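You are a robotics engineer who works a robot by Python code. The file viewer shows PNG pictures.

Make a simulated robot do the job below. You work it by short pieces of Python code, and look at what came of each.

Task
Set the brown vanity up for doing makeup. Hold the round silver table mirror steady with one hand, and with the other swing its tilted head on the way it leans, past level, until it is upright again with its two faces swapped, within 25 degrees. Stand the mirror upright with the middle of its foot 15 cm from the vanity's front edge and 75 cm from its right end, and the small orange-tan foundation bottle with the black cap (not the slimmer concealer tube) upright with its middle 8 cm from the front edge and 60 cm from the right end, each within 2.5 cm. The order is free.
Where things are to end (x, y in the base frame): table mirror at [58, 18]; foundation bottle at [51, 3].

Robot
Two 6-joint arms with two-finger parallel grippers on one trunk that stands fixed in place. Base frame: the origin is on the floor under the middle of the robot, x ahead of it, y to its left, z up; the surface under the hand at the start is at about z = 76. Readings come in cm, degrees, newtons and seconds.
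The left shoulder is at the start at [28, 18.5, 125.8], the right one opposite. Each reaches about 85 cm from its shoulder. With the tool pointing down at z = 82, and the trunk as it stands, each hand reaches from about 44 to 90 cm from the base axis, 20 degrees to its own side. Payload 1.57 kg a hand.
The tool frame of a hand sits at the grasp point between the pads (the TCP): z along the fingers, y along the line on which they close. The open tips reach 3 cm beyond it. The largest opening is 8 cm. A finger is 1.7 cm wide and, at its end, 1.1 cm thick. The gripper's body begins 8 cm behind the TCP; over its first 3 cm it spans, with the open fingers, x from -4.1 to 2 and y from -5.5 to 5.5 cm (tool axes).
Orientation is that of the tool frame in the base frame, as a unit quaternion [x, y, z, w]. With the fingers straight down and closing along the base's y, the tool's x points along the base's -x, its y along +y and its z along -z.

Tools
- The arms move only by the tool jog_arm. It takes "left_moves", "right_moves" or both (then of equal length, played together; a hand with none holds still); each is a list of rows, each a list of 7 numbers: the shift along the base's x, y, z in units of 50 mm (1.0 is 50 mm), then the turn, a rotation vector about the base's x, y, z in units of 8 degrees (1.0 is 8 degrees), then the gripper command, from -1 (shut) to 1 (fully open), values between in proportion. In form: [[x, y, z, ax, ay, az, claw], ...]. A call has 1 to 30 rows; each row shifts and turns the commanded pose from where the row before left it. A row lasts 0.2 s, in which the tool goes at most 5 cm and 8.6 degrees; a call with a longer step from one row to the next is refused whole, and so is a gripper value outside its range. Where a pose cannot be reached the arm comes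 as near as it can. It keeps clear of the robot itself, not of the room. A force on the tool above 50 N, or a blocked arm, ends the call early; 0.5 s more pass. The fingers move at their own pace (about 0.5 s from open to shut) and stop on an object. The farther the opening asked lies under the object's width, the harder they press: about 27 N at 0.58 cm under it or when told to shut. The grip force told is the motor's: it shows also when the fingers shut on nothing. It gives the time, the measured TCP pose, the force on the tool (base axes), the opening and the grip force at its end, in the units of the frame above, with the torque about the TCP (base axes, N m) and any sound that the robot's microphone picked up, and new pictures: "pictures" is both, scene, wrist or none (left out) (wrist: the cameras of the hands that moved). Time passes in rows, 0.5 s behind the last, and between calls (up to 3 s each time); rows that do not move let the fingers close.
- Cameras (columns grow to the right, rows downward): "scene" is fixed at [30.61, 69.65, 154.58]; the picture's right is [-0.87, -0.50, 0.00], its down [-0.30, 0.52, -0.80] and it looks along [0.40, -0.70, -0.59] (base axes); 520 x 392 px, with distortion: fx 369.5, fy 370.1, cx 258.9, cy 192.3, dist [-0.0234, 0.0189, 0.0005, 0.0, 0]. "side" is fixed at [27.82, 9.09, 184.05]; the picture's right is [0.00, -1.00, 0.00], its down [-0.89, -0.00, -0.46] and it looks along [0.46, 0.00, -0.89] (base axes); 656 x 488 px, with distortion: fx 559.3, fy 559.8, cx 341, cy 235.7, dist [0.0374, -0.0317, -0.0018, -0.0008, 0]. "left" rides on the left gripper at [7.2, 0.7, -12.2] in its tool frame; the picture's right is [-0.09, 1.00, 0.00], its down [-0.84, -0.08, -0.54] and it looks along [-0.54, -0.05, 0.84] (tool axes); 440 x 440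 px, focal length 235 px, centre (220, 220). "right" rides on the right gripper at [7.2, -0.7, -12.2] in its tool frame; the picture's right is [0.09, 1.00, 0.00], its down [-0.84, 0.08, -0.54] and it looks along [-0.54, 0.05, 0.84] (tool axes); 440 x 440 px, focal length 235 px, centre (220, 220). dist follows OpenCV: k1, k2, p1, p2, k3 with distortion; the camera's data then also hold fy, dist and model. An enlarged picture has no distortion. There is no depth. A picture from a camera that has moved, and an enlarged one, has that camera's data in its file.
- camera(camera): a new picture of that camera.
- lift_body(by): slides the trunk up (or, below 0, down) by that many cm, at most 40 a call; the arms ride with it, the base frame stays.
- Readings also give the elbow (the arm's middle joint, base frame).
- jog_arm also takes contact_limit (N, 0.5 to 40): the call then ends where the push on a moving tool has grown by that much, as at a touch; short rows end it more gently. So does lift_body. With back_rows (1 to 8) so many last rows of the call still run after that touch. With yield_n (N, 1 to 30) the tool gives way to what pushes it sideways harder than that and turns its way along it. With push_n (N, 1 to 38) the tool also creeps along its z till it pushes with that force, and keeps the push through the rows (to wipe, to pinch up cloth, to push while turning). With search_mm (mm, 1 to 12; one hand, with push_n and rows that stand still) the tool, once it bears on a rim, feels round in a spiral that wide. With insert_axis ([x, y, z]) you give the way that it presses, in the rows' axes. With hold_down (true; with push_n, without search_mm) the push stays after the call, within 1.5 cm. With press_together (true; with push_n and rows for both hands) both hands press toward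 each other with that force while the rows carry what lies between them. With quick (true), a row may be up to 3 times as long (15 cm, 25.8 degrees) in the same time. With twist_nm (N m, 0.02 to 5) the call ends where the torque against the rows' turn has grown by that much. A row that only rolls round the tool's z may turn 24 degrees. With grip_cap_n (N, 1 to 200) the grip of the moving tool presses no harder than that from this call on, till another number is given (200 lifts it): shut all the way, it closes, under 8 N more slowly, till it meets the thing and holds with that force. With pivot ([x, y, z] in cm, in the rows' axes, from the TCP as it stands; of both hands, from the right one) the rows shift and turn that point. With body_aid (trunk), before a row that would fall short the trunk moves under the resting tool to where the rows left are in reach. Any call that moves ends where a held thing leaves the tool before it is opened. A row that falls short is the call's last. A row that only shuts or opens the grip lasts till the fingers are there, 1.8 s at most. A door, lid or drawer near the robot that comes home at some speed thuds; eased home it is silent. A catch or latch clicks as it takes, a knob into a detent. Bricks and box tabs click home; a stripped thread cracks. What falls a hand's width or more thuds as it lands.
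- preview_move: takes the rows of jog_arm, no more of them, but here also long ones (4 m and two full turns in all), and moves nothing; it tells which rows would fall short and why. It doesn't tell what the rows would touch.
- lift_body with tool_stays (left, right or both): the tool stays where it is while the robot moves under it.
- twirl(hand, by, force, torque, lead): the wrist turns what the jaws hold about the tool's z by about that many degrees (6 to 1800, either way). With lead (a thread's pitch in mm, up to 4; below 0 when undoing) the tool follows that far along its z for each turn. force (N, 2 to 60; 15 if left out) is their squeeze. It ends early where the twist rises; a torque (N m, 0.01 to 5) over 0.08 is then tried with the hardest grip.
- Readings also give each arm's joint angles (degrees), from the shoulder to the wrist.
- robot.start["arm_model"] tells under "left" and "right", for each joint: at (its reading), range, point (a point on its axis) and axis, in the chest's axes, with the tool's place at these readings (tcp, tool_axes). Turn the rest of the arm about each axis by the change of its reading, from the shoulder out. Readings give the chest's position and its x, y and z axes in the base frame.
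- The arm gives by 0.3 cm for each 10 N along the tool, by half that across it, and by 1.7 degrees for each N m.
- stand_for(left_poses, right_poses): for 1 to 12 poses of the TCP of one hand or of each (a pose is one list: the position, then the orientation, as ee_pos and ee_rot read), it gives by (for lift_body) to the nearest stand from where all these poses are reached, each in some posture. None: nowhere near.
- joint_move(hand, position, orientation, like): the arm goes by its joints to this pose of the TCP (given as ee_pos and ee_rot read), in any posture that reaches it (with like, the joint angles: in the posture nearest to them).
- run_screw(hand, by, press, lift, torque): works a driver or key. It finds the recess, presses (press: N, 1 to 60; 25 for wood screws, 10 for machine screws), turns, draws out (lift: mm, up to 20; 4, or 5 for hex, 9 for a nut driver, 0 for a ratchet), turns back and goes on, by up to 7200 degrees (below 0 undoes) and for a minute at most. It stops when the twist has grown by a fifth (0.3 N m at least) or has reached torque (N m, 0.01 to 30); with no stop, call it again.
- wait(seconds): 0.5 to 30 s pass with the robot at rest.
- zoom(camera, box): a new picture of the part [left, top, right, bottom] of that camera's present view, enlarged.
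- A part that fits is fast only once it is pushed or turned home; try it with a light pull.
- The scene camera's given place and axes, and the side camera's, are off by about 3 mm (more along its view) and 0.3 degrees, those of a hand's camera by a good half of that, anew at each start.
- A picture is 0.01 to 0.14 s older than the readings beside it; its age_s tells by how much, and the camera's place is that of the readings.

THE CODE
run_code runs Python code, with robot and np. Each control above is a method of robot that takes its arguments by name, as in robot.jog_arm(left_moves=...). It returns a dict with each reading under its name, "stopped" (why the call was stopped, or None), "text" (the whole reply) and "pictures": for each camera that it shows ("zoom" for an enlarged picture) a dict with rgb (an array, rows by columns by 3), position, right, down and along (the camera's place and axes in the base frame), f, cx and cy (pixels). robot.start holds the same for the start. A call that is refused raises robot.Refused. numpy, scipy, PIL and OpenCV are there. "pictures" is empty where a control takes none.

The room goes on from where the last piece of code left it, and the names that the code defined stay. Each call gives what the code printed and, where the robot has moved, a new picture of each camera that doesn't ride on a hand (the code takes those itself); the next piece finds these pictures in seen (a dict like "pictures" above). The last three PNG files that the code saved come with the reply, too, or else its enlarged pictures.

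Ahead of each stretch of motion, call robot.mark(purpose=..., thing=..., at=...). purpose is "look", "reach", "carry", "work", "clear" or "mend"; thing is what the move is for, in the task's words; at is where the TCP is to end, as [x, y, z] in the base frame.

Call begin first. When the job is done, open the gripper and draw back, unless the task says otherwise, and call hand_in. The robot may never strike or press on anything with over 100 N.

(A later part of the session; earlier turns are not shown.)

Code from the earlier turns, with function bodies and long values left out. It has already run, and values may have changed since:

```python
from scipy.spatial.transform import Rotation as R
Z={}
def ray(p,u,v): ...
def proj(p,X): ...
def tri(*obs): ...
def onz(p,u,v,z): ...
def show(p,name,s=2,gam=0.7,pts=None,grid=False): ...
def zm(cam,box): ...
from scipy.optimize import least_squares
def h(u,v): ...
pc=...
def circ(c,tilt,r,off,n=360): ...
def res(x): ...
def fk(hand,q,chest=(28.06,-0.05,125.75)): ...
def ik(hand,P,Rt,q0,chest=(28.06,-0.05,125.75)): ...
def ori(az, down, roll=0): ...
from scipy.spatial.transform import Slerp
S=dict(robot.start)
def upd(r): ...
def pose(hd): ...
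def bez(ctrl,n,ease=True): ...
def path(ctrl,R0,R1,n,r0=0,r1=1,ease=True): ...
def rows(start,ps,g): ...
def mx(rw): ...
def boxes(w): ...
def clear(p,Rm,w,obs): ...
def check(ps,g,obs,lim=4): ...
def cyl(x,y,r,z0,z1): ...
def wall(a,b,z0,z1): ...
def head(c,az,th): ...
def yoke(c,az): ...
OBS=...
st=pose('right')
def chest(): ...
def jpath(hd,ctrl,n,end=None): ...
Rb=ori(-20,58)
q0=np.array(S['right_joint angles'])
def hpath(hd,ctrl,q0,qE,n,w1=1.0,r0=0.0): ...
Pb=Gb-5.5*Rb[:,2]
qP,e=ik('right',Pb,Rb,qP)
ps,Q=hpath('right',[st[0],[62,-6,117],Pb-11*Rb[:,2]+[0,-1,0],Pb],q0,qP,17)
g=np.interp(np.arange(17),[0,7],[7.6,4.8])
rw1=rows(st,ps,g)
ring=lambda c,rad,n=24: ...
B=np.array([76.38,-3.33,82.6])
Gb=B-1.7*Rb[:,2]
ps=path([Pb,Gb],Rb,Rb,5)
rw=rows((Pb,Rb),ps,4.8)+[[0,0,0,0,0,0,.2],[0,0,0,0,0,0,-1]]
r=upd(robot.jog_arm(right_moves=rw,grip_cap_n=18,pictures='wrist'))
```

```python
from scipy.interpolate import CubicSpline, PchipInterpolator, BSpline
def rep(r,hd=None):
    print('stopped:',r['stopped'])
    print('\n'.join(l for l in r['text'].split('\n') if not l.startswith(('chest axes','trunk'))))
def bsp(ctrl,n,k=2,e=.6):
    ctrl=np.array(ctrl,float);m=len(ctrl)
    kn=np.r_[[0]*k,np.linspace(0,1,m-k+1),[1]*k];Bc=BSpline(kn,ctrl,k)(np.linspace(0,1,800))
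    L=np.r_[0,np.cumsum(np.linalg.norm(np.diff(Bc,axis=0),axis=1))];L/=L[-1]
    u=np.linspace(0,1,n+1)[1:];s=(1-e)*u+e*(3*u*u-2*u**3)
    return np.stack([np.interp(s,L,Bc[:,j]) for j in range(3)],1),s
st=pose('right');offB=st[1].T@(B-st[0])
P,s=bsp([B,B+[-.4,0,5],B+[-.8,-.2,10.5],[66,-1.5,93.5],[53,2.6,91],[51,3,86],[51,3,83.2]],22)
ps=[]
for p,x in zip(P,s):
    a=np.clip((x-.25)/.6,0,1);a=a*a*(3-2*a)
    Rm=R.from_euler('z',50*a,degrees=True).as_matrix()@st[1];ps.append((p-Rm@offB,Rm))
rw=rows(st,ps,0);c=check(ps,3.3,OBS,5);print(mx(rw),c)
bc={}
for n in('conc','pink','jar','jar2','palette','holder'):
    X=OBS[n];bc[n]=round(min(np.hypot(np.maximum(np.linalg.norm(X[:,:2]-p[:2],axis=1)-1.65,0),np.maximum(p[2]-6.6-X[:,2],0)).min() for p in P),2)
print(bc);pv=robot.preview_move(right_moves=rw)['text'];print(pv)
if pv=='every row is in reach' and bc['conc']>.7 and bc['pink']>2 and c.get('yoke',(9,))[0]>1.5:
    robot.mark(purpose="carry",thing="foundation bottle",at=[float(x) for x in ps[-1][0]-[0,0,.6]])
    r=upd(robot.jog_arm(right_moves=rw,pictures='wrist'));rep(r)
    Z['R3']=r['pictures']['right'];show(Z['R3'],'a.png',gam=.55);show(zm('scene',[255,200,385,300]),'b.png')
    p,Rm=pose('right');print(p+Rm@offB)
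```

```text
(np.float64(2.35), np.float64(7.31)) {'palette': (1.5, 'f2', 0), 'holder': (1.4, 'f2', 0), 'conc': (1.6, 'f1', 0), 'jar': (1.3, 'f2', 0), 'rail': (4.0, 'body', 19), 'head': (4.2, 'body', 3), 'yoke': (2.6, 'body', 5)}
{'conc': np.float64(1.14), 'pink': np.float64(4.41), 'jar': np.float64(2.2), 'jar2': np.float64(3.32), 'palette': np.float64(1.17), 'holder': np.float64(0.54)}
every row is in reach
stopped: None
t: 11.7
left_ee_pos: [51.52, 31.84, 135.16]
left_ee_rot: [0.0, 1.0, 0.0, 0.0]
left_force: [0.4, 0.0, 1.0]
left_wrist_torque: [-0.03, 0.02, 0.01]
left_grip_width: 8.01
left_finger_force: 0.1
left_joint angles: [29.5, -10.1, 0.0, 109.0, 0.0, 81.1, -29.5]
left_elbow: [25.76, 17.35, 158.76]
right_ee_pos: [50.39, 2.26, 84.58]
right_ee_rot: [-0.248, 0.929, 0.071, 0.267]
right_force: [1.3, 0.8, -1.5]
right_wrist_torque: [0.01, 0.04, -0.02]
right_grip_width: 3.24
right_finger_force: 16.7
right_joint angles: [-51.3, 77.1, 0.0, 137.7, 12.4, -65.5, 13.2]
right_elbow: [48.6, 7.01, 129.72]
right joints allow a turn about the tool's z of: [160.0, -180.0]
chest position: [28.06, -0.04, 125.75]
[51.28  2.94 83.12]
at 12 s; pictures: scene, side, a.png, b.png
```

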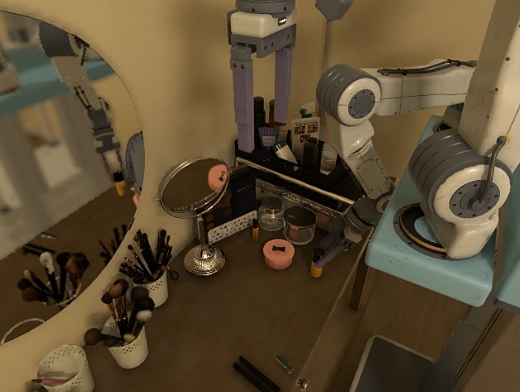

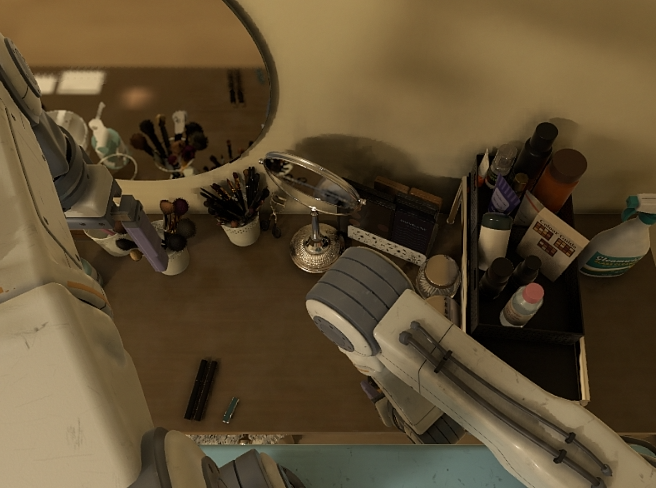

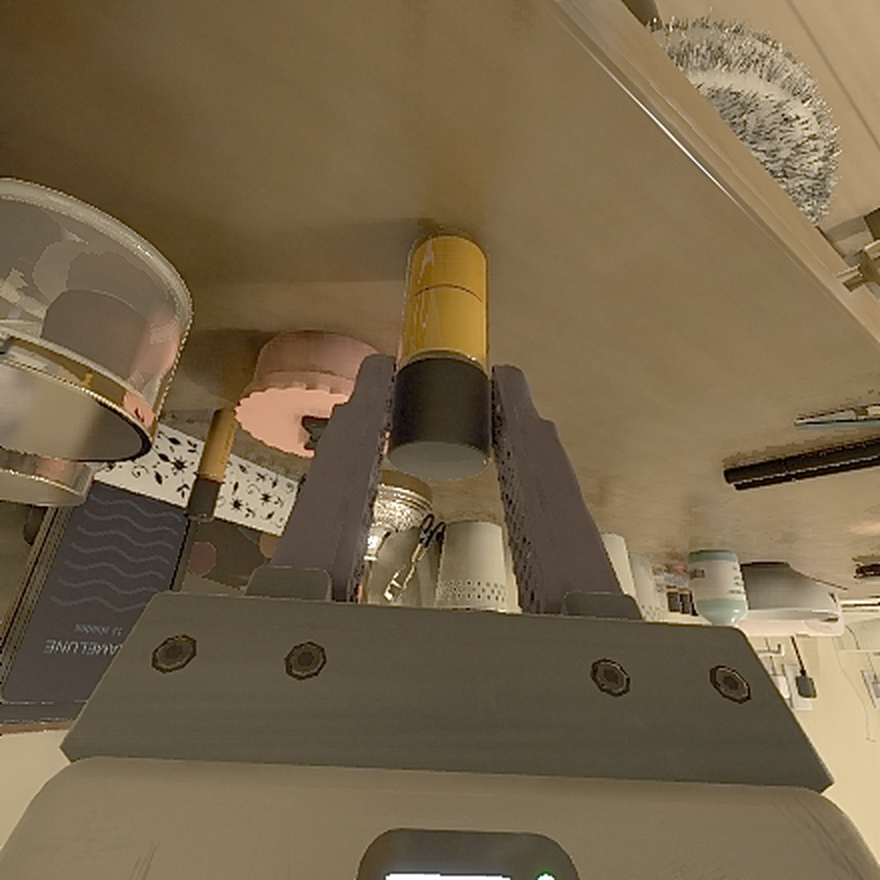

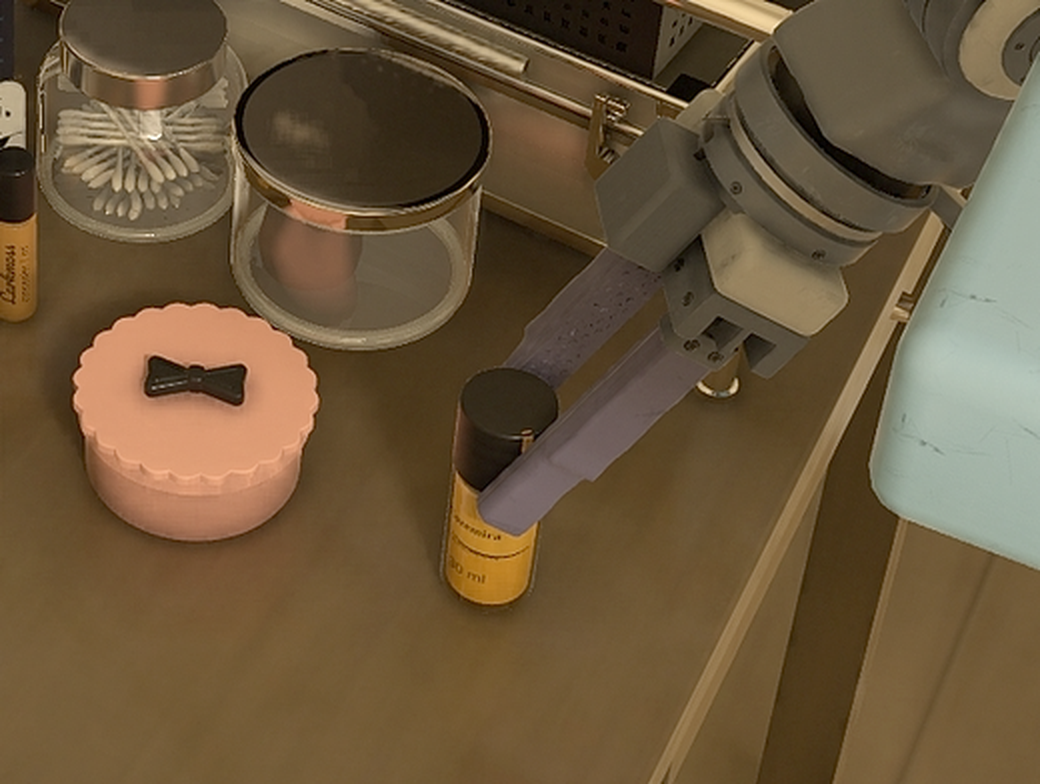

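```python
r=upd(robot.jog_arm(right_moves=[[-.015,.01,-.05,0,0,0,-1],[0,0,-.035,0,0,0,-1],[0,0,-.025,0,0,0,-1],[0,0,-.015,0,0,0,-1]],contact_limit=3));rep(r)
p,Rm=pose('right');print(p+Rm@offB)
Z['sb']=zm('side',[140,155,290,280]);Z['cbr']=zm('scene',[70,220,230,375]);show(Z['sb'],'a.png',gam=.55);show(Z['cbr'],'b.png',gam=.55)
```

```text
stopped: None
t: 12.9
left_ee_pos: [51.51, 31.84, 135.16]
left_ee_rot: [0.0, 1.0, 0.0, 0.0]
left_force: [-0.1, -0.1, 0.2]
left_wrist_torque: [-0.01, -0.02, 0.01]
left_grip_width: 8.01
left_finger_force: 0.1
left_joint angles: [29.5, -10.1, 0.0, 109.0, 0.0, 81.1, -29.5]
left_elbow: [25.76, 17.35, 158.76]
right_ee_pos: [50.17, 2.45, 84.07]
right_ee_rot: [-0.247, 0.929, 0.07, 0.268]
right_force: [0.6, 0.2, 0.3]
right_wrist_torque: [-0.03, 0.0, 0.0]
right_grip_width: 3.24
right_finger_force: 15.3
right_joint angles: [-52.0, 78.1, 0.0, 136.9, 12.8, -65.6, 13.7]
right_elbow: [48.12, 7.28, 128.82]
right joints allow a turn about the tool's z of: [150.0, -180.0]
chest position: [28.06, -0.04, 125.75]
[51.06  3.13 82.61]
at 13 s; pictures: scene, side, a.png, b.png
```

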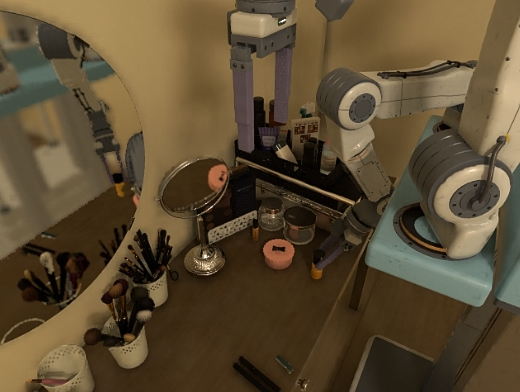

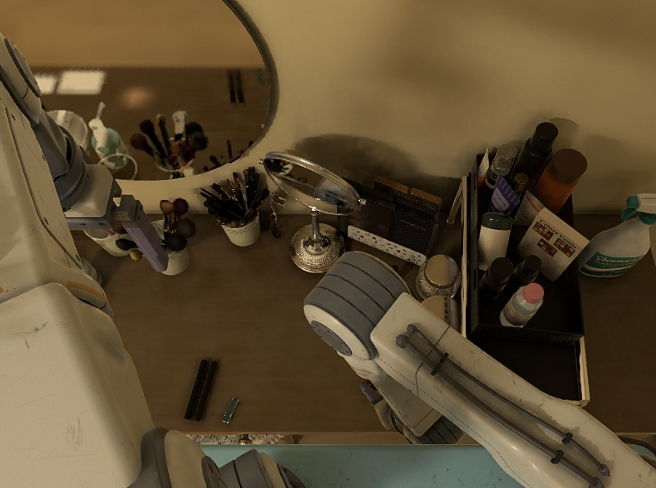

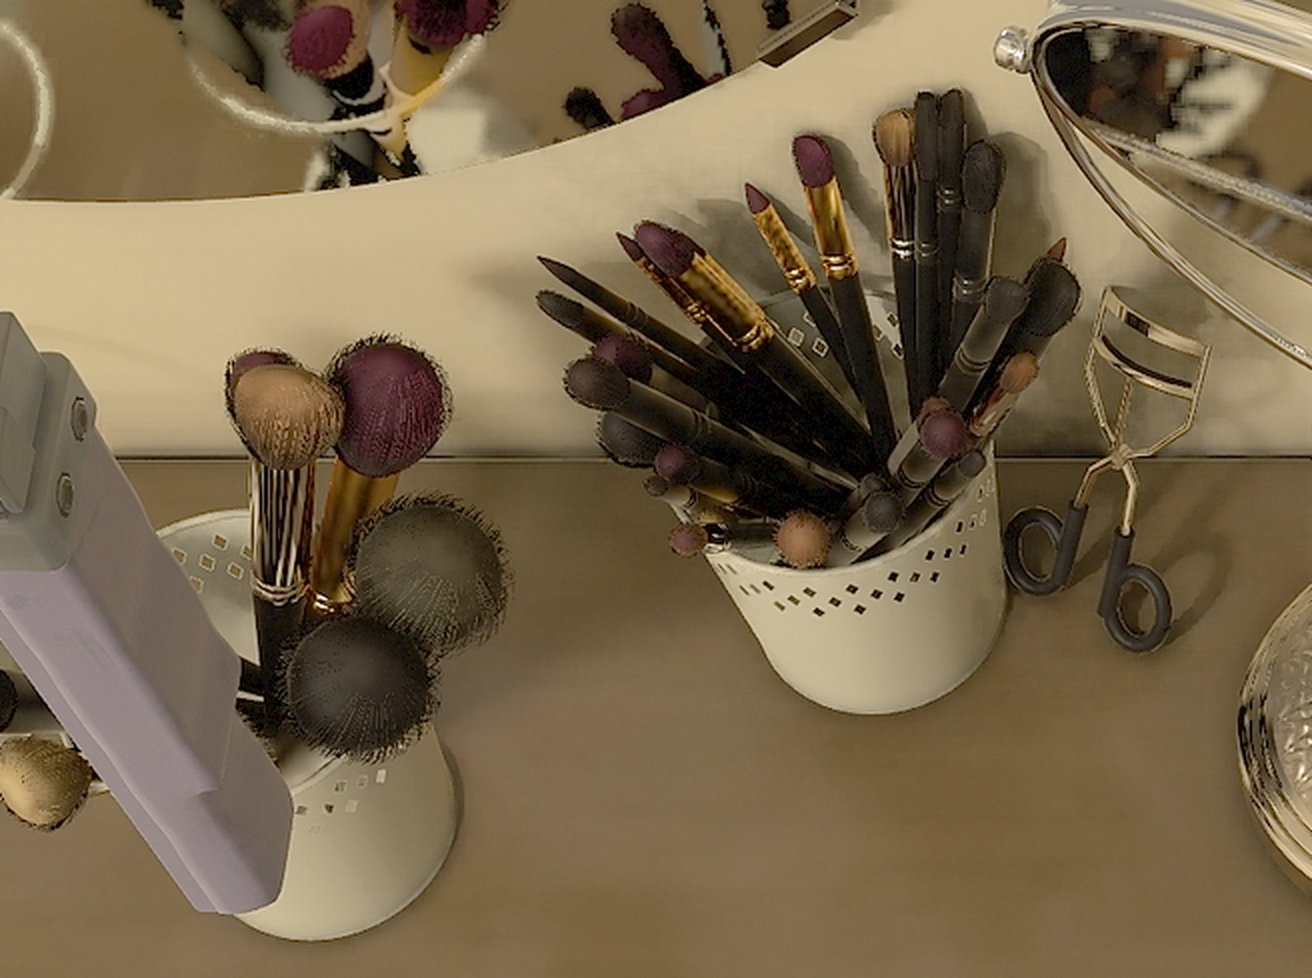

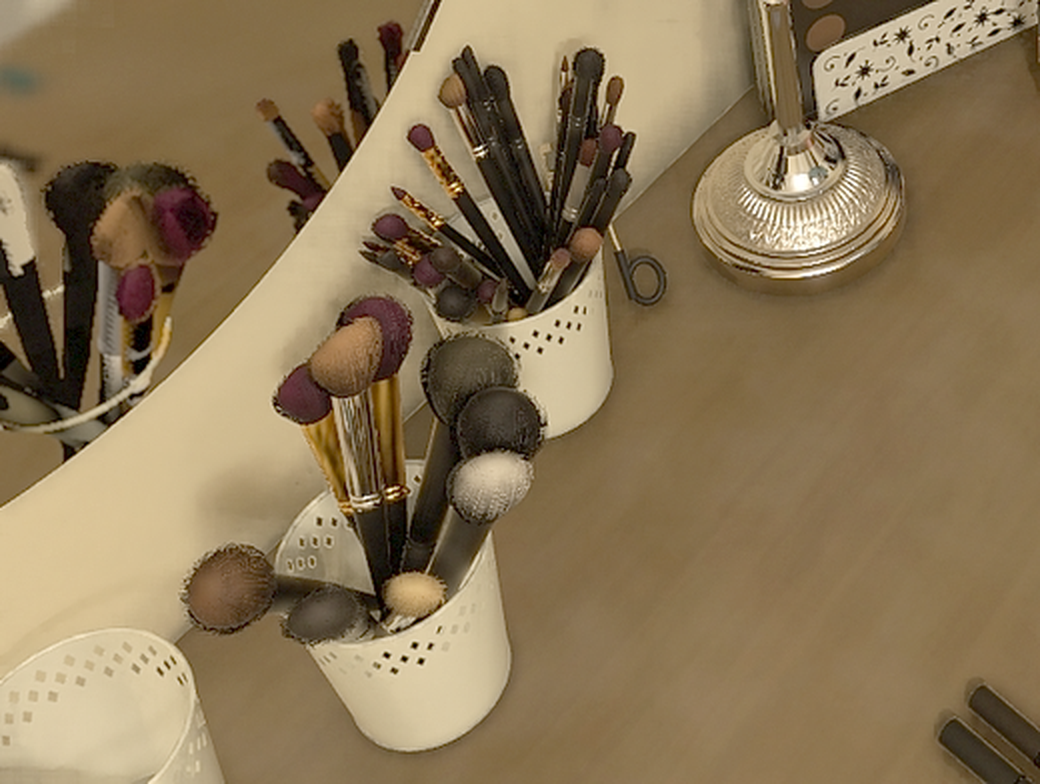

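```python
for n,a,b in [('orange',(803,538),(585,243)),('purple',(944,432),(610,137)),('big',(432,570),(468,375)),('big2',(358,688),(500,425)),('small',(686,540),(558,260)),('or2',(1020,370),(615,88))]:
    print(n,tri((Z['sb'],*h(*a)),(Z['cbr'],*h(*b))))
OBS['cup1']=np.vstack([cyl(85,30.3,5,76,86),cyl(84.5,30.3,7.5,86,95)]);OBS['cup2']=np.vstack([cyl(78.4,45.3,5,76,86),cyl(77,44.5,8.5,86,98)])
OBS['table']=np.array([[x,y,77] for x in np.arange(43,90,1.) for y in np.arange(-10,50,1.)])
# tilt from each camera, anchored on the knobs
pS=[(140,255),(165,228),(230,222),(330,243),(450,286),(600,350),(780,442),(950,550),(1080,650),(1130,715),(1100,745),(1020,748),(900,722),(740,668),(560,590),(380,485),(250,395),(170,320)]
for p,pts,k in((Z['sh'],pS,[(98,252),(1220,697)]),(Z['ch'],pc,[(80,535),(880,240)])):
    c=(onz(p,*h(*k[0]),103.13)+onz(p,*h(*k[1]),103.13))/2
    f=lambda x:np.array([np.min(np.linalg.norm(proj(p,circ(c,x[0],x[1],x[2],6000))-np.array(h(*t)),axis=1)) for t in pts])
    rr=least_squares(f,[.25,8.4,.5],diff_step=1e-2);print(c,np.degrees(rr.x[0]),rr.x,rr.fun.mean())
FP=np.array([[x,y,z] for x in(-.85,0,.85) for y in(-1.1,0,1.1) for z in np.linspace(.6,3,5)]+[[x,y,z] for x in(-.85,0,.85) for y in(-1.5,0,1.5) for z in np.linspace(-8,.6,40)])
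def swing_pose(c,az,th,Rm,rad=6.0,lat=-3.0,gap=0):
    n=np.array([np.cos(np.radians(az)),np.sin(np.radians(az)),0]);a=np.array([-n[1],n[0],0]);t=np.radians(th);z=np.array([0,0,1.])
    up=z*np.cos(t)-n*np.sin(t);nn=n*np.cos(t)+z*np.sin(t)
    p=c+rad*up+lat*a-3*Rm[:,2];X=p+FP@Rm.T-c
    rho=np.hypot(X@up,X@a);hh=np.where(rho<8.3,.55,np.where(rho<8.9,.7,-99))
    return p+nn*(np.max(hh-X@nn)+gap)
C1=np.array([58,18,103.13]);AZ=-5
def swing(c,az,ths,rad=6,lat=-3):
    o=[]
    for th in ths:
        Rm=ori(az+np.interp(th,[15,90,180],[92,78,62]),np.interp(th,[15,90,180],[38,32,26]));o.append((swing_pose(c,az,th,Rm,rad,lat),Rm))
    return o
q=np.array(S['right_joint angles']);ths=np.linspace(15,180,12)
for th,(p,Rm) in zip(ths,swing(C1,AZ,ths)):
    q,e=ik('right',p,Rm,q);Y=(np.vstack([head(C1,AZ,th),yoke(C1,AZ)])-p)@Rm
    d={b:round(float(np.linalg.norm(np.maximum(np.maximum(np.array(lo)-Y,Y-np.array(hi)),0),axis=1).min()),1) for b,(lo,hi) in boxes(0).items() if b in('body','cam')}
    print(th,p,q.round(0),round(e,2),fk('right',q)[2][[3,5]].round(0).tolist(),d,check([(p,Rm)],0,{k:OBS[k] for k in('rail','basket','blk','pinkb')},8))
```

```text
orange (array([79.84, 29.88, 88.98]), [0.21, 0.21])
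purple (array([81.11, 26.06, 91.96]), [0.23, 0.23])
big (array([78.37, 38.61, 89.97]), [0.21, 0.21])
big2 (array([75.12, 39.93, 90.2 ]), [0.13, 0.13])
small (array([78.83, 32.33, 90.76]), [0.17, 0.17])
or2 (array([82.24, 24.17, 93.03]), [0.22, 0.22])
[ 80.64  14.35 103.13] 16.11143353998877 [0.28 8.55 0.57] 2.6903839910118506
[ 80.08  14.37 103.13] 14.780598094232403 [0.26 8.51 0.51] 0.7956725516794719
15.0 [ 57.77  12.64 111.23] [-25.  31.   0. 132. -75. -46.  20.] 0.0 [[46.0, -10.0, 152.0], [57.0, -5.0, 125.0]] {'body': 8.5, 'cam': 10.4} {}
30.0 [ 56.1   12.74 111.05] [-27.  31.   0. 137. -66. -47.  14.] 0.0 [[46.0, -10.0, 152.0], [54.0, -5.0, 125.0]] {'body': 8.5, 'cam': 10.4} {}
45.0 [ 54.44  12.86 110.42] [-29.  31.   0. 142. -56. -50.   7.] 0.0 [[46.0, -9.0, 152.0], [52.0, -5.0, 124.0]] {'body': 8.5, 'cam': 10.4} {}
60.0 [ 52.93  12.96 109.32] [-32.  34.   0. 146. -47. -55.   1.] 0.0 [[46.0, -7.0, 151.0], [49.0, -5.0, 122.0]] {'body': 8.4, 'cam': 10.1} {}
75.0 [ 51.75  13.05 107.81] [-34.  38.   0. 147. -41. -60.  -3.] 0.58 [[47.0, -6.0, 149.0], [48.0, -5.0, 120.0]] {'body': 8.0, 'cam': 9.9} {}
90.0 [ 51.02  13.1  105.99] [-36.  44.   0. 147. -35. -66.  -6.] 1.14 [[48.0, -4.0, 147.0], [47.0, -5.0, 118.0]] {'body': 7.2, 'cam': 9.5} {}
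105.0 [ 50.71  13.13 104.57] [-38.  49.   0. 147. -30. -72.  -8.] 1.33 [[49.0, -2.0, 145.0], [46.0, -5.0, 116.0]] {'body': 6.6, 'cam': 9.4} {}
120.0 [ 50.75  13.13 103.06] [-40.  54.   0. 147. -25. -79.  -9.] 1.08 [[50.0, 0.0, 142.0], [44.0, -5.0, 114.0]] {'body': 6.2, 'cam': 9.2} {}
135.0 [ 51.2   13.11 101.55] [-43.  58.   0. 147. -20. -85.  -9.] 0.4 [[50.0, 2.0, 140.0], [43.0, -5.0, 112.0]] {'body': 5.5, 'cam': 8.9} {}
150.0 [ 52.08  13.05 100.18] [-43.  62.   0. 146. -17. -88.  -9.] 0.0 [[50.0, 2.0, 138.0], [43.0, -5.0, 111.0]] {'body': 4.7, 'cam': 8.4} {}
165.0 [53.35 12.97 99.1 ] [-43.  64.   0. 143. -15. -90.  -8.] 0.0 [[51.0, 3.0, 137.0], [43.0, -4.0, 109.0]] {'body': 3.8, 'cam': 7.9} {'rail': (7.3, 'cam', 0)}
180.0 [54.58 12.9  98.45] [-43.  66.   0. 141. -13. -91.  -6.] 0.0 [[51.0, 3.0, 136.0], [44.0, -4.0, 108.0]] {'body': 3.2, 'cam': 7.5} {'rail': (7.1, 'cam', 0)}
at 13 s; pictures: none, as the robot has not moved
```

```python
def swing(c,az,ths,rad=6,lat=-3):
    o=[]
    for th in ths:
        Rm=ori(az+float(PchipInterpolator([-20,15,90,135,180,200],[96,95,90,81,67,61])(th)),np.interp(th,[15,90,180],[44,39,27]));o.append((swing_pose(c,az,th,Rm,rad,lat),Rm))
    return o
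q=np.array(S['right_joint angles']);AZ=-4
for th,(p,Rm) in zip(ths,swing(C1,AZ,ths)):
    q,e=ik('right',p,Rm,q);Y=(np.vstack([head(C1,AZ,th),yoke(C1,AZ)])-p)@Rm
    d={b:round(float(np.linalg.norm(np.maximum(np.maximum(np.array(lo)-Y,Y-np.array(hi)),0),axis=1).min()),1) for b,(lo,hi) in boxes(0).items() if b in('body','cam')}
    print(th,p,q.round(0),round(e,2),fk('right',q)[2][[3,5]].round(0).tolist(),d)
M0=np.array([80.38,14.38,86.3]);Rl=ori(-45,20);Gl=M0-0.5*Rl[:,2];Pl=Gl-7*Rl[:,2]
ql0=np.array(S['left_joint angles']);qlP,e=ik('left',Pl,Rl,[17,90,0,90,-60,-70,0]);print(qlP,e)
stL=pose('left')
psL,QL=hpath('left',[stL[0],[60,30,120],Pl-12*Rl[:,2]+[0,0,1],Pl],ql0,qlP,22,r0=.35)
gL=np.interp(np.arange(22),[0,5],[7.6,5.6]);rwL=rows(stL,psL,gL)
for (p,Rm),q in zip(psL,QL):print(p,Rm[:,2],Rm[:,1],q.round(0),fk('left',q)[2][3].round(0))
print(mx(rwL),check(psL,gL,OBS,8),check([(Gl,Rl)],5.6,OBS,8))
print('stem top/bottom',tri((Z['sf'],*h(591,205)),(Z['cf'],*h(443,103))),tri((Z['sf'],*h(613,480)),(Z['cf'],*h(480,400))))
```

```text
15.0 [ 57.93  12.84 111.45] [-27.  30.   0. 128. -88. -40.  32.] 0.0 [[45.0, -10.0, 153.0], [58.0, -3.0, 127.0]] {'body': 8.8, 'cam': 10.8}
30.0 [ 56.34  12.92 111.26] [-28.  29.   0. 131. -82. -41.  27.] 0.0 [[45.0, -10.0, 153.0], [56.0, -4.0, 127.0]] {'body': 8.9, 'cam': 10.9}
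45.0 [ 54.77  12.99 110.62] [-29.  29.   0. 135. -75. -42.  21.] 0.0 [[45.0, -9.0, 153.0], [55.0, -4.0, 126.0]] {'body': 8.9, 'cam': 10.8}
60.0 [ 53.37  13.05 109.52] [-30.  31.   0. 138. -68. -44.  14.] 0.0 [[45.0, -9.0, 152.0], [53.0, -4.0, 124.0]] {'body': 8.8, 'cam': 10.2}
75.0 [ 52.28  13.09 108.02] [-32.  34.   0. 141. -60. -47.   6.] 0.0 [[46.0, -7.0, 151.0], [52.0, -4.0, 122.0]] {'body': 8.2, 'cam': 9.5}
90.0 [ 51.64  13.1  106.23] [-32.  38.   0. 142. -54. -51.  -0.] 0.0 [[47.0, -6.0, 150.0], [50.0, -4.0, 120.0]] {'body': 6.9, 'cam': 8.6}
105.0 [ 51.37  13.06 104.82] [-33.  42.   0. 143. -48. -57.  -5.] 0.0 [[49.0, -5.0, 148.0], [49.0, -5.0, 118.0]] {'body': 5.7, 'cam': 8.1}
120.0 [ 51.37  13.   103.3 ] [-33.  47.   0. 144. -42. -63.  -9.] 0.0 [[50.0, -4.0, 145.0], [48.0, -5.0, 116.0]] {'body': 4.7, 'cam': 7.6}
135.0 [ 51.74  12.94 101.77] [-34.  52.   0. 144. -38. -69. -12.] 0.0 [[51.0, -3.0, 143.0], [47.0, -5.0, 114.0]] {'body': 4.1, 'cam': 7.1}
150.0 [ 52.52  12.87 100.36] [-35.  57.   0. 143. -33. -76. -13.] 0.0 [[52.0, -2.0, 141.0], [47.0, -6.0, 112.0]] {'body': 3.5, 'cam': 6.9}
165.0 [53.68 12.8  99.21] [-36.  61.   0. 142. -28. -81. -12.] 0.0 [[53.0, -1.0, 138.0], [46.0, -5.0, 110.0]] {'body': 3.1, 'cam': 6.8}
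180.0 [54.87 12.75 98.49] [-37.  65.   0. 140. -23. -86. -11.] 0.0 [[53.0, 0.0, 137.0], [46.0, -5.0, 109.0]] {'body': 2.8, 'cam': 6.8}
[ 26.1   83.84   0.    97.22 -70.74 -70.34  -1.05] 2.5295919946754192e-14
[ 52.08  31.72 134.13] [ 0.02  0.01 -1.  ] [0.01 1.   0.01] [ 29. -10.   0. 111.   0.  78. -30.] [ 26.  17. 159.]
[ 52.8   31.55 132.76] [ 0.04  0.02 -1.  ] [0.03 1.   0.02] [ 28. -10.   0. 114.   0.  73. -30.] [ 26.  17. 159.]
[ 53.65  31.35 131.08] [ 0.07  0.04 -1.  ] [0.05 1.   0.04] [ 27. -10.   0. 117.   0.  68. -30.] [ 26.  18. 159.]
[ 54.6   31.12 129.13] [ 0.1   0.05 -0.99] [0.07 1.   0.06] [ 25.  -9.   0. 120.   0.  62. -30.] [ 27.  18. 159.]
[ 55.62  30.84 126.93] [ 0.14  0.06 -0.99] [0.09 0.99 0.07] [ 24.  -8.   0. 124.   0.  55. -30.] [ 27.  18. 159.]
[ 56.71  30.54 124.52] [ 0.17  0.07 -0.98] [0.11 0.99 0.09] [ 23.  -6.   0. 127.   0.  48. -30.] [ 28.  19. 159.]
[ 57.84  30.19 121.94] [ 0.2   0.08 -0.98] [0.13 0.99 0.11] [ 22.  -3.   0. 130.   0.  40. -30.] [ 30.  19. 159.]
[ 59.01  29.81 119.21] [ 0.23  0.09 -0.97] [0.15 0.98 0.12] [ 20.   1.   0. 133.   0.  32. -30.] [ 32.  20. 159.]
[ 60.2   29.38 116.38] [ 0.26  0.11 -0.96] [0.21 0.96 0.17] [ 18.   5.   0. 136.  -4.  23. -28.] [ 34.  20. 158.]
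[ 61.42  28.9  113.48] [ 0.29  0.13 -0.95] [0.29 0.93 0.21] [ 16.  10.   0. 137. -10.  14. -26.] [ 37.  21. 157.]
[ 62.65  28.37 110.56] [ 0.33  0.12 -0.94] [0.36 0.9  0.24] [ 15.  16.   0. 139. -16.   5. -23.] [ 40.  22. 156.]
[ 63.9   27.78 107.66] [ 0.37  0.08 -0.93] [0.42 0.87 0.24] [ 15.  22.   0. 139. -23.  -4. -20.] [ 43.  23. 155.]
[ 65.16  27.13 104.81] [ 0.42  0.02 -0.91] [0.46 0.86 0.23] [ 17.  29.   0. 138. -29. -12. -18.] [ 46.  24. 153.]
[ 66.42  26.42 102.07] [ 0.46 -0.06 -0.89] [0.49 0.85 0.2 ] [ 19.  36.   0. 136. -35. -21. -15.] [ 49.  25. 150.]
[67.69 25.64 99.48] [ 0.51 -0.15 -0.85] [0.52 0.84 0.16] [ 21.  43.   0. 134. -41. -29. -13.] [ 51.  27. 147.]
[68.96 24.8  97.07] [ 0.55 -0.25 -0.8 ] [0.54 0.84 0.11] [ 23.  50.   0. 130. -47. -37. -11.] [ 53.  29. 144.]
[70.21 23.89 94.91] [ 0.59 -0.34 -0.73] [0.56 0.83 0.06] [ 24.  57.   0. 126. -52. -45.  -8.] [ 55.  31. 141.]
[71.44 22.94 93.03] [ 0.63 -0.43 -0.65] [0.58 0.81 0.03] [ 26.  64.   0. 120. -57. -51.  -7.] [ 56.  32. 137.]
[72.61 21.96 91.47] [ 0.65 -0.5  -0.57] [0.61 0.79 0.  ] [ 26.  70.   0. 114. -61. -57.  -5.] [ 57.  33. 134.]
[73.7  20.99 90.27] [ 0.67 -0.57 -0.48] [ 0.65  0.76 -0.01] [ 27.  76.   0. 108. -65. -63.  -3.] [ 57.  33. 130.]
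[74.64 20.1  89.41] [ 0.67 -0.62 -0.4 ] [ 0.68  0.73 -0.01] [ 26.  80.   0. 102. -68. -67.  -2.] [ 58.  33. 128.]
[75.4  19.36 88.87] [ 0.66 -0.66 -0.34] [ 0.71  0.71 -0.  ] [ 26.  84.   0.  97. -71. -70.  -1.] [ 58.  33. 126.]
(np.float64(3.21), np.float64(6.97)) {'head': (7.6, 'f1', 21), 'yoke': (6.1, 'f1', 21), 'cup1': (2.4, 'f1', 18), 'cup2': (5.2, 'body', 21), 'table': (6.4, 'cam', 21)} {'palette': (4.6, 'f2', 0), 'holder': (5.9, 'f2', 0), 'head': (6.6, 'body', 0), 'yoke': (5.2, 'body', 0), 'cup1': (1.2, 'body', 0), 'cup2': (5.9, 'wrist', 0), 'table': (4.0, 'cam', 0)}
stem top/bottom (array([80.4 , 14.22, 92.24]), [0.25, 0.25]) (array([80.34, 14.24, 82.66]), [0.21, 0.21])
at 13 s; pictures: none, as the robot has not moved
```

```python
st=pose('right');Rw=ori(78,50);W=np.array([59,5.5,116.5])
P,s=bsp([st[0],st[0]+[.8,.4,6],[57,5,100],W],16)
sl=Slerp([0,1],R.from_matrix([st[1],Rw]));ps=[(p,sl(np.clip((x-.2)/.8,0,1)).as_matrix()) for p,x in zip(P,s)]
g=np.interp(np.arange(16),[0,6,10],[5.6,5.6,0]);rw=[[0,0,0,0,0,0,.4]]+rows(st,ps,g)
q=np.array(S['right_joint angles']);ok=True
for p,Rm in ps:
    q,e=ik('right',p,Rm,q);print(p,q.round(0),round(e,2),fk('right',q)[2][5].round(0));ok&=e<.05
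print(mx(rw),check(ps,g,OBS,6));pv=robot.preview_move(right_moves=rw)['text'];print(pv)
if ok and pv=='every row is in reach':
    robot.mark(purpose="clear",thing="foundation bottle",at=[float(x) for x in W])
    r=upd(robot.jog_arm(right_moves=rw));rep(r)
    show(zm('scene',[255,200,385,300]),'b.png')
```

```text
[50.33  2.53 85.13] [-52.  76.   0. 138.  13. -65.  13.] 0.0 [ 40.  -3. 104.]
[50.62  2.65 86.6 ] [-52.  73.   0. 140.  13. -64.  13.] 0.0 [ 40.  -3. 106.]
[51.07  2.84 88.39] [-51.  69.   0. 142.  13. -62.  12.] 0.0 [ 41.  -3. 107.]
[51.74  3.1  90.42] [-50.  64.   0. 144.  12. -59.  11.] 0.0 [ 41.  -3. 109.]
[52.67  3.45 92.6 ] [-46.  59.   0. 146.   8. -57.   6.] 0.0 [ 43.  -3. 112.]
[53.87  3.88 94.84] [-42.  54.   0. 146.   2. -54.   2.] 0.0 [ 44.  -4. 114.]
[55.05  4.3  97.22] [-38.  48.   0. 147.  -4. -49.  -1.] 0.0 [ 46.  -4. 116.]
[55.94  4.6  99.81] [-35.  43.   0. 147. -12. -44.  -2.] 0.0 [ 47.  -5. 118.]
[ 56.65   4.82 102.46] [-31.  37.   0. 147. -21. -39.  -1.] 0.0 [ 49.  -6. 121.]
[ 57.23   5.   105.09] [-29.  31.   0. 146. -32. -34.   4.] 0.0 [ 50.  -6. 123.]
[ 57.7    5.15 107.61] [-26.  26.   0. 144. -46. -30.  13.] 0.0 [ 51.  -7. 125.]
[ 58.1    5.26 109.97] [-24.  22.   0. 142. -62. -29.  23.] 0.0 [ 53.  -8. 128.]
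[ 58.42   5.35 112.11] [-22.  19.   0. 140. -76. -29.  34.] 0.0 [ 54.  -8. 130.]
[ 58.67   5.42 113.94] [-21.  17.   0. 138. -88. -30.  43.] 0.0 [ 55.  -8. 131.]
[ 58.87   5.47 115.43] [-20.  15.   0. 136. -96. -32.  49.] 0.0 [ 55.  -8. 133.]
[ 59.    5.5 116.5] [ -20.   14.    0.  135. -102.  -34.   53.] 0.0 [ 56.  -9. 134.]
(np.float64(2.75), np.float64(4.95)) {'pink': (5.2, 'f2', 0), 'rail': (4.2, 'body', 0), 'table': (5.1, 'f1', 0)}
every row is in reach
stopped: None
t: 17.1
left_ee_pos: [51.52, 31.84, 135.16]
left_ee_rot: [0.0, 1.0, 0.0, 0.0]
left_force: [-0.2, -0.5, -0.2]
left_wrist_torque: [0.0, 0.02, -0.01]
left_grip_width: 8.01
left_finger_force: 0.0
left_joint angles: [29.5, -10.1, 0.0, 109.0, 0.0, 81.1, -29.5]
left_elbow: [25.76, 17.35, 158.76]
right_ee_pos: [58.81, 5.45, 116.52]
right_ee_rot: [-0.594, 0.73, 0.213, 0.263]
right_force: [0.4, -0.3, 0.4]
right_wrist_torque: [0.03, 0.0, -0.02]
right_grip_width: 0.01
right_finger_force: 21.4
right_joint angles: [-19.6, 14.1, 0.0, 134.4, -102.3, -33.8, 53.0]
right_elbow: [38.66, -14.73, 156.72]
right joints allow a turn about the tool's z of: [120.0, -220.0]
chest position: [28.06, -0.05, 125.75]
at 17 s; pictures: scene, side, b.png
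```

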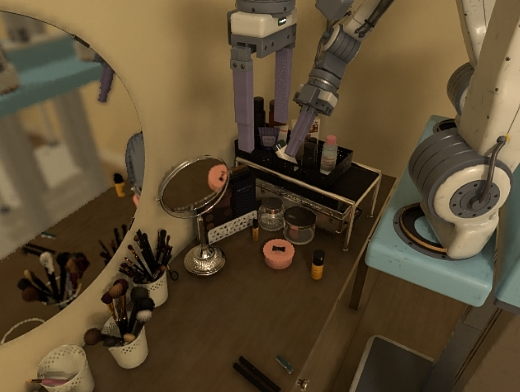

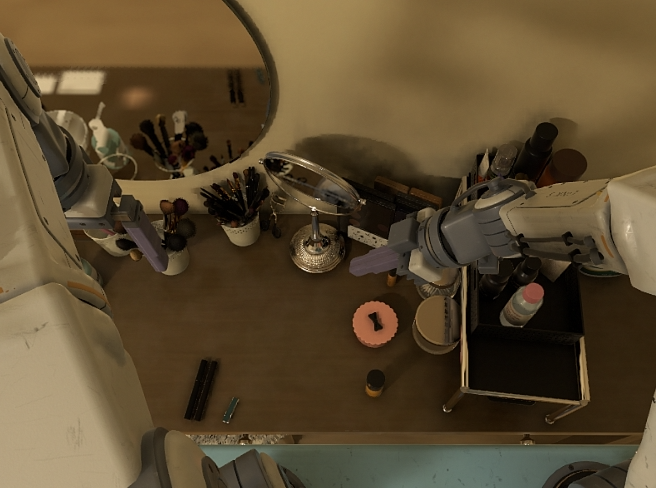

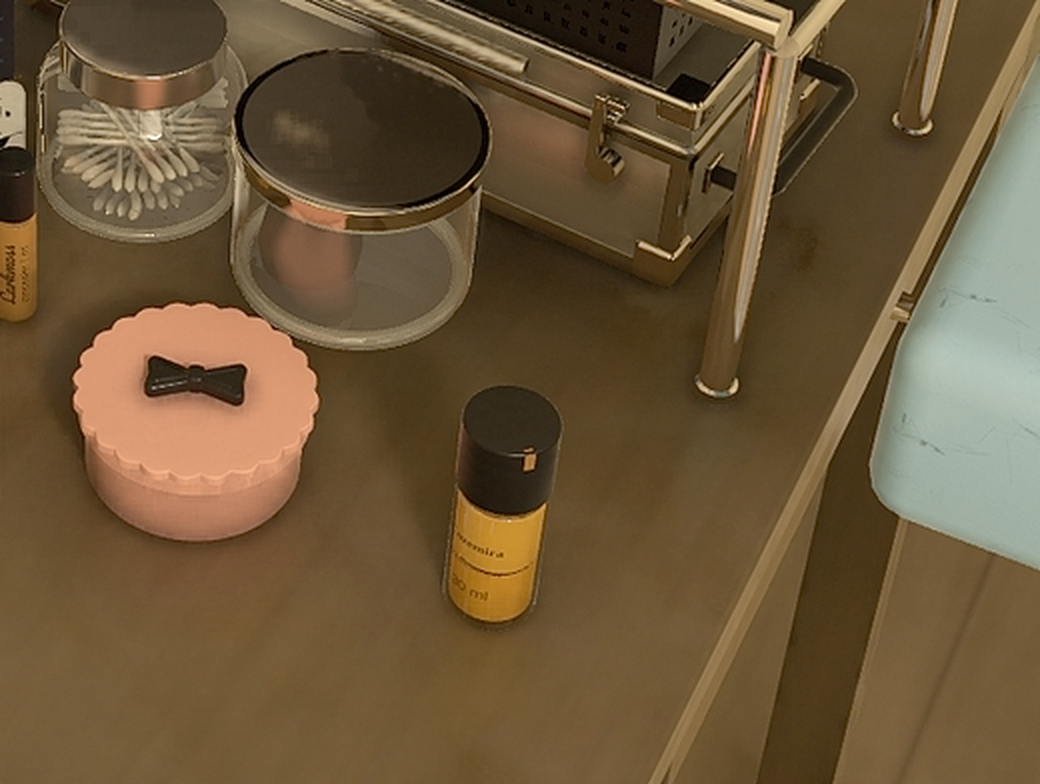

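```python
OBS['bottle']=cyl(51,3.1,1.7,76,84.8)
M0=np.array([80.38,14.36,86.7]);Rl=ori(-42,22);Gl=M0-0.3*Rl[:,2];Pl=Gl-7*Rl[:,2]
ql0=np.array(S['left_joint angles']);qlP,e=ik('left',Pl,Rl,[17,90,0,90,-60,-70,0]);print(qlP,e)
stL=pose('left')
psL,QL=hpath('left',[stL[0],[59,28,120],Pl-12*Rl[:,2]+[0,-1.5,1],Pl],ql0,qlP,22,r0=.35)
gL=np.interp(np.arange(22),[0,5],[7.6,5.2]);rwL=rows(stL,psL,gL)
c=check(psL,gL,OBS,8);print(mx(rwL),c,check([(Gl,Rl)],5.2,OBS,8));pv=robot.preview_move(left_moves=rwL)['text'];print(pv)
if pv=='every row is in reach' and min(v[0] for v in c.values())>2.4:
    robot.mark(purpose="reach",thing="table mirror",at=[float(x) for x in Gl])
    r=upd(robot.jog_arm(left_moves=rwL,pictures='wrist'));rep(r)
    Z['L1']=r['pictures']['left']
    show(Z['L1'],'a.png',pts=np.vstack([ring([80.38,14.36,76.5],6),[[80.38,14.36,z] for z in np.arange(82,94)]]))
```

```text
[ 24.37  81.41   0.   101.87 -65.2  -69.34  -3.2 ] 2.1048746400790247e-14
(np.float64(3.17), np.float64(6.59)) {'head': (7.2, 'f1', 21), 'yoke': (5.6, 'f1', 21), 'cup1': (3.1, 'body', 21), 'cup2': (6.3, 'body', 21), 'table': (7.4, 'cam', 21)} {'palette': (4.1, 'f2', 0), 'holder': (5.8, 'f2', 0), 'head': (6.2, 'body', 0), 'yoke': (4.9, 'body', 0), 'cup1': (1.6, 'body', 0), 'cup2': (7.2, 'wrist', 0), 'table': (4.8, 'cam', 0)}
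every row is in reach
stopped: None
t: 22.1
left_ee_pos: [75.43, 18.86, 89.41]
left_ee_rot: [0.297, 0.774, -0.201, 0.522]
left_force: [-0.3, -0.2, 0.6]
left_wrist_torque: [-0.01, 0.01, -0.01]
left_grip_width: 5.2
left_finger_force: 0.1
left_joint angles: [24.3, 81.5, 0.0, 101.6, -65.2, -69.4, -3.1]
left_elbow: [58.11, 31.88, 127.01]
right_ee_pos: [58.83, 5.47, 116.53]
right_ee_rot: [-0.594, 0.73, 0.214, 0.264]
right_force: [-0.1, -0.4, 0.4]
right_wrist_torque: [0.01, 0.03, -0.02]
right_grip_width: 0.01
right_finger_force: 21.0
right_joint angles: [-19.6, 14.1, 0.0, 134.4, -102.2, -33.8, 52.9]
right_elbow: [38.66, -14.73, 156.72]
left joints allow a turn about the tool's z of: [170.0, -170.0]
chest position: [28.07, -0.04, 125.75]
at 22 s; pictures: scene, side, a.png
```

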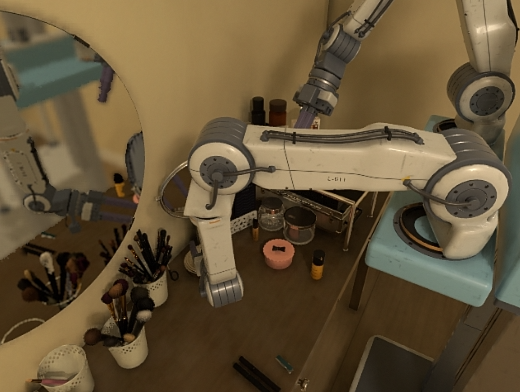

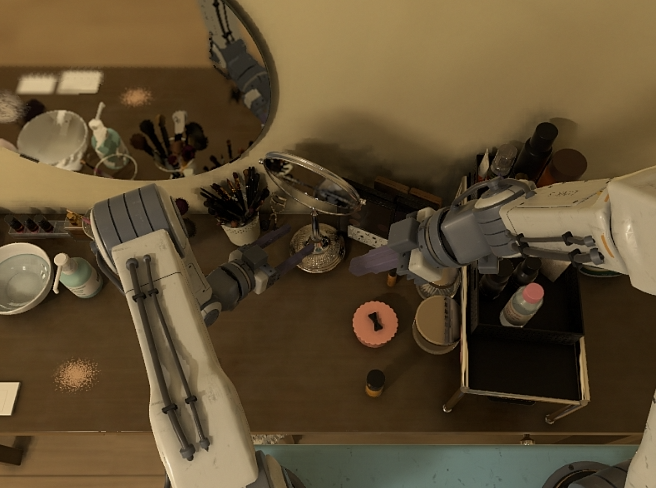

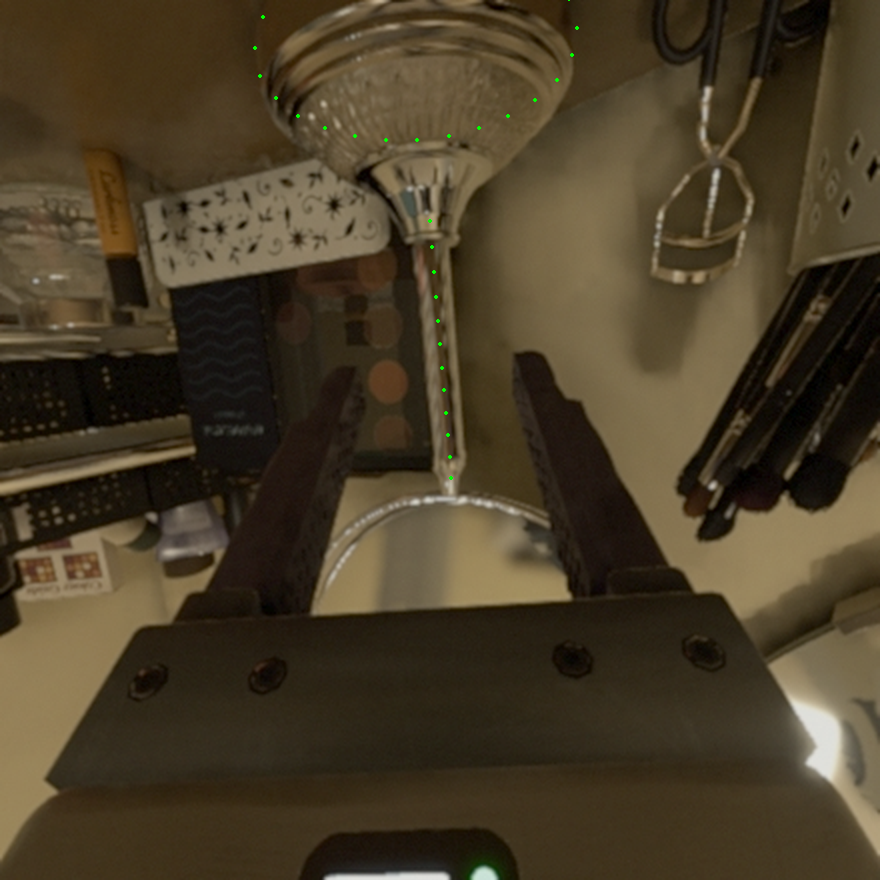

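```python
stL=pose('left');M0=np.array([80.41,14.39,86.7]);Gl=M0-0.2*Rl[:,2]
ps=path([stL[0],Gl],stL[1],Rl,6)
rw=rows(stL,ps,[5.2,5.2,5.2,4.2,3.4,3.4])+[[0,0,0,0,0,0,-.15],[0,0,0,0,0,0,-1]]
r=upd(robot.jog_arm(left_moves=rw,pictures='wrist'));print(Gl);rep(r)
Z['L2']=r['pictures']['left'];show(Z['L2'],'a.png',pts=[[80.41,14.39,z] for z in np.arange(82,94)]);show(zm('side',[215,135,385,300]),'b.png')
```

```text
[80.27 14.51 86.77]
stopped: None
t: 24.3
left_ee_pos: [80.14, 14.43, 86.9]
left_ee_rot: [0.297, 0.773, -0.202, 0.523]
left_force: [-0.2, -1.3, 1.1]
left_mean force: [-0.11, -0.28, 0.32]
left_wrist_torque: [0.04, -0.04, 0.06]
left_grip_width: 1.39
left_finger_force: 27.0
left_joint angles: [15.2, 86.6, 0.0, 90.4, -58.4, -66.5, 2.8]
left_elbow: [59.96, 27.16, 124.15]
right_ee_pos: [58.82, 5.46, 116.53]
right_ee_rot: [-0.594, 0.73, 0.214, 0.264]
right_force: [0.7, 0.4, 0.4]
right_mean force: [0.05, -0.07, 0.3]
right_wrist_torque: [-0.03, 0.0, -0.02]
right_grip_width: 0.01
right_finger_force: 21.3
right_joint angles: [-19.6, 14.1, 0.0, 134.4, -102.2, -33.9, 52.9]
right_elbow: [38.66, -14.73, 156.72]
left joints allow a turn about the tool's z of: [170.0, -170.0]
chest position: [28.06, -0.05, 125.76]
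at 24 s; pictures: scene, side, a.png, b.png
```

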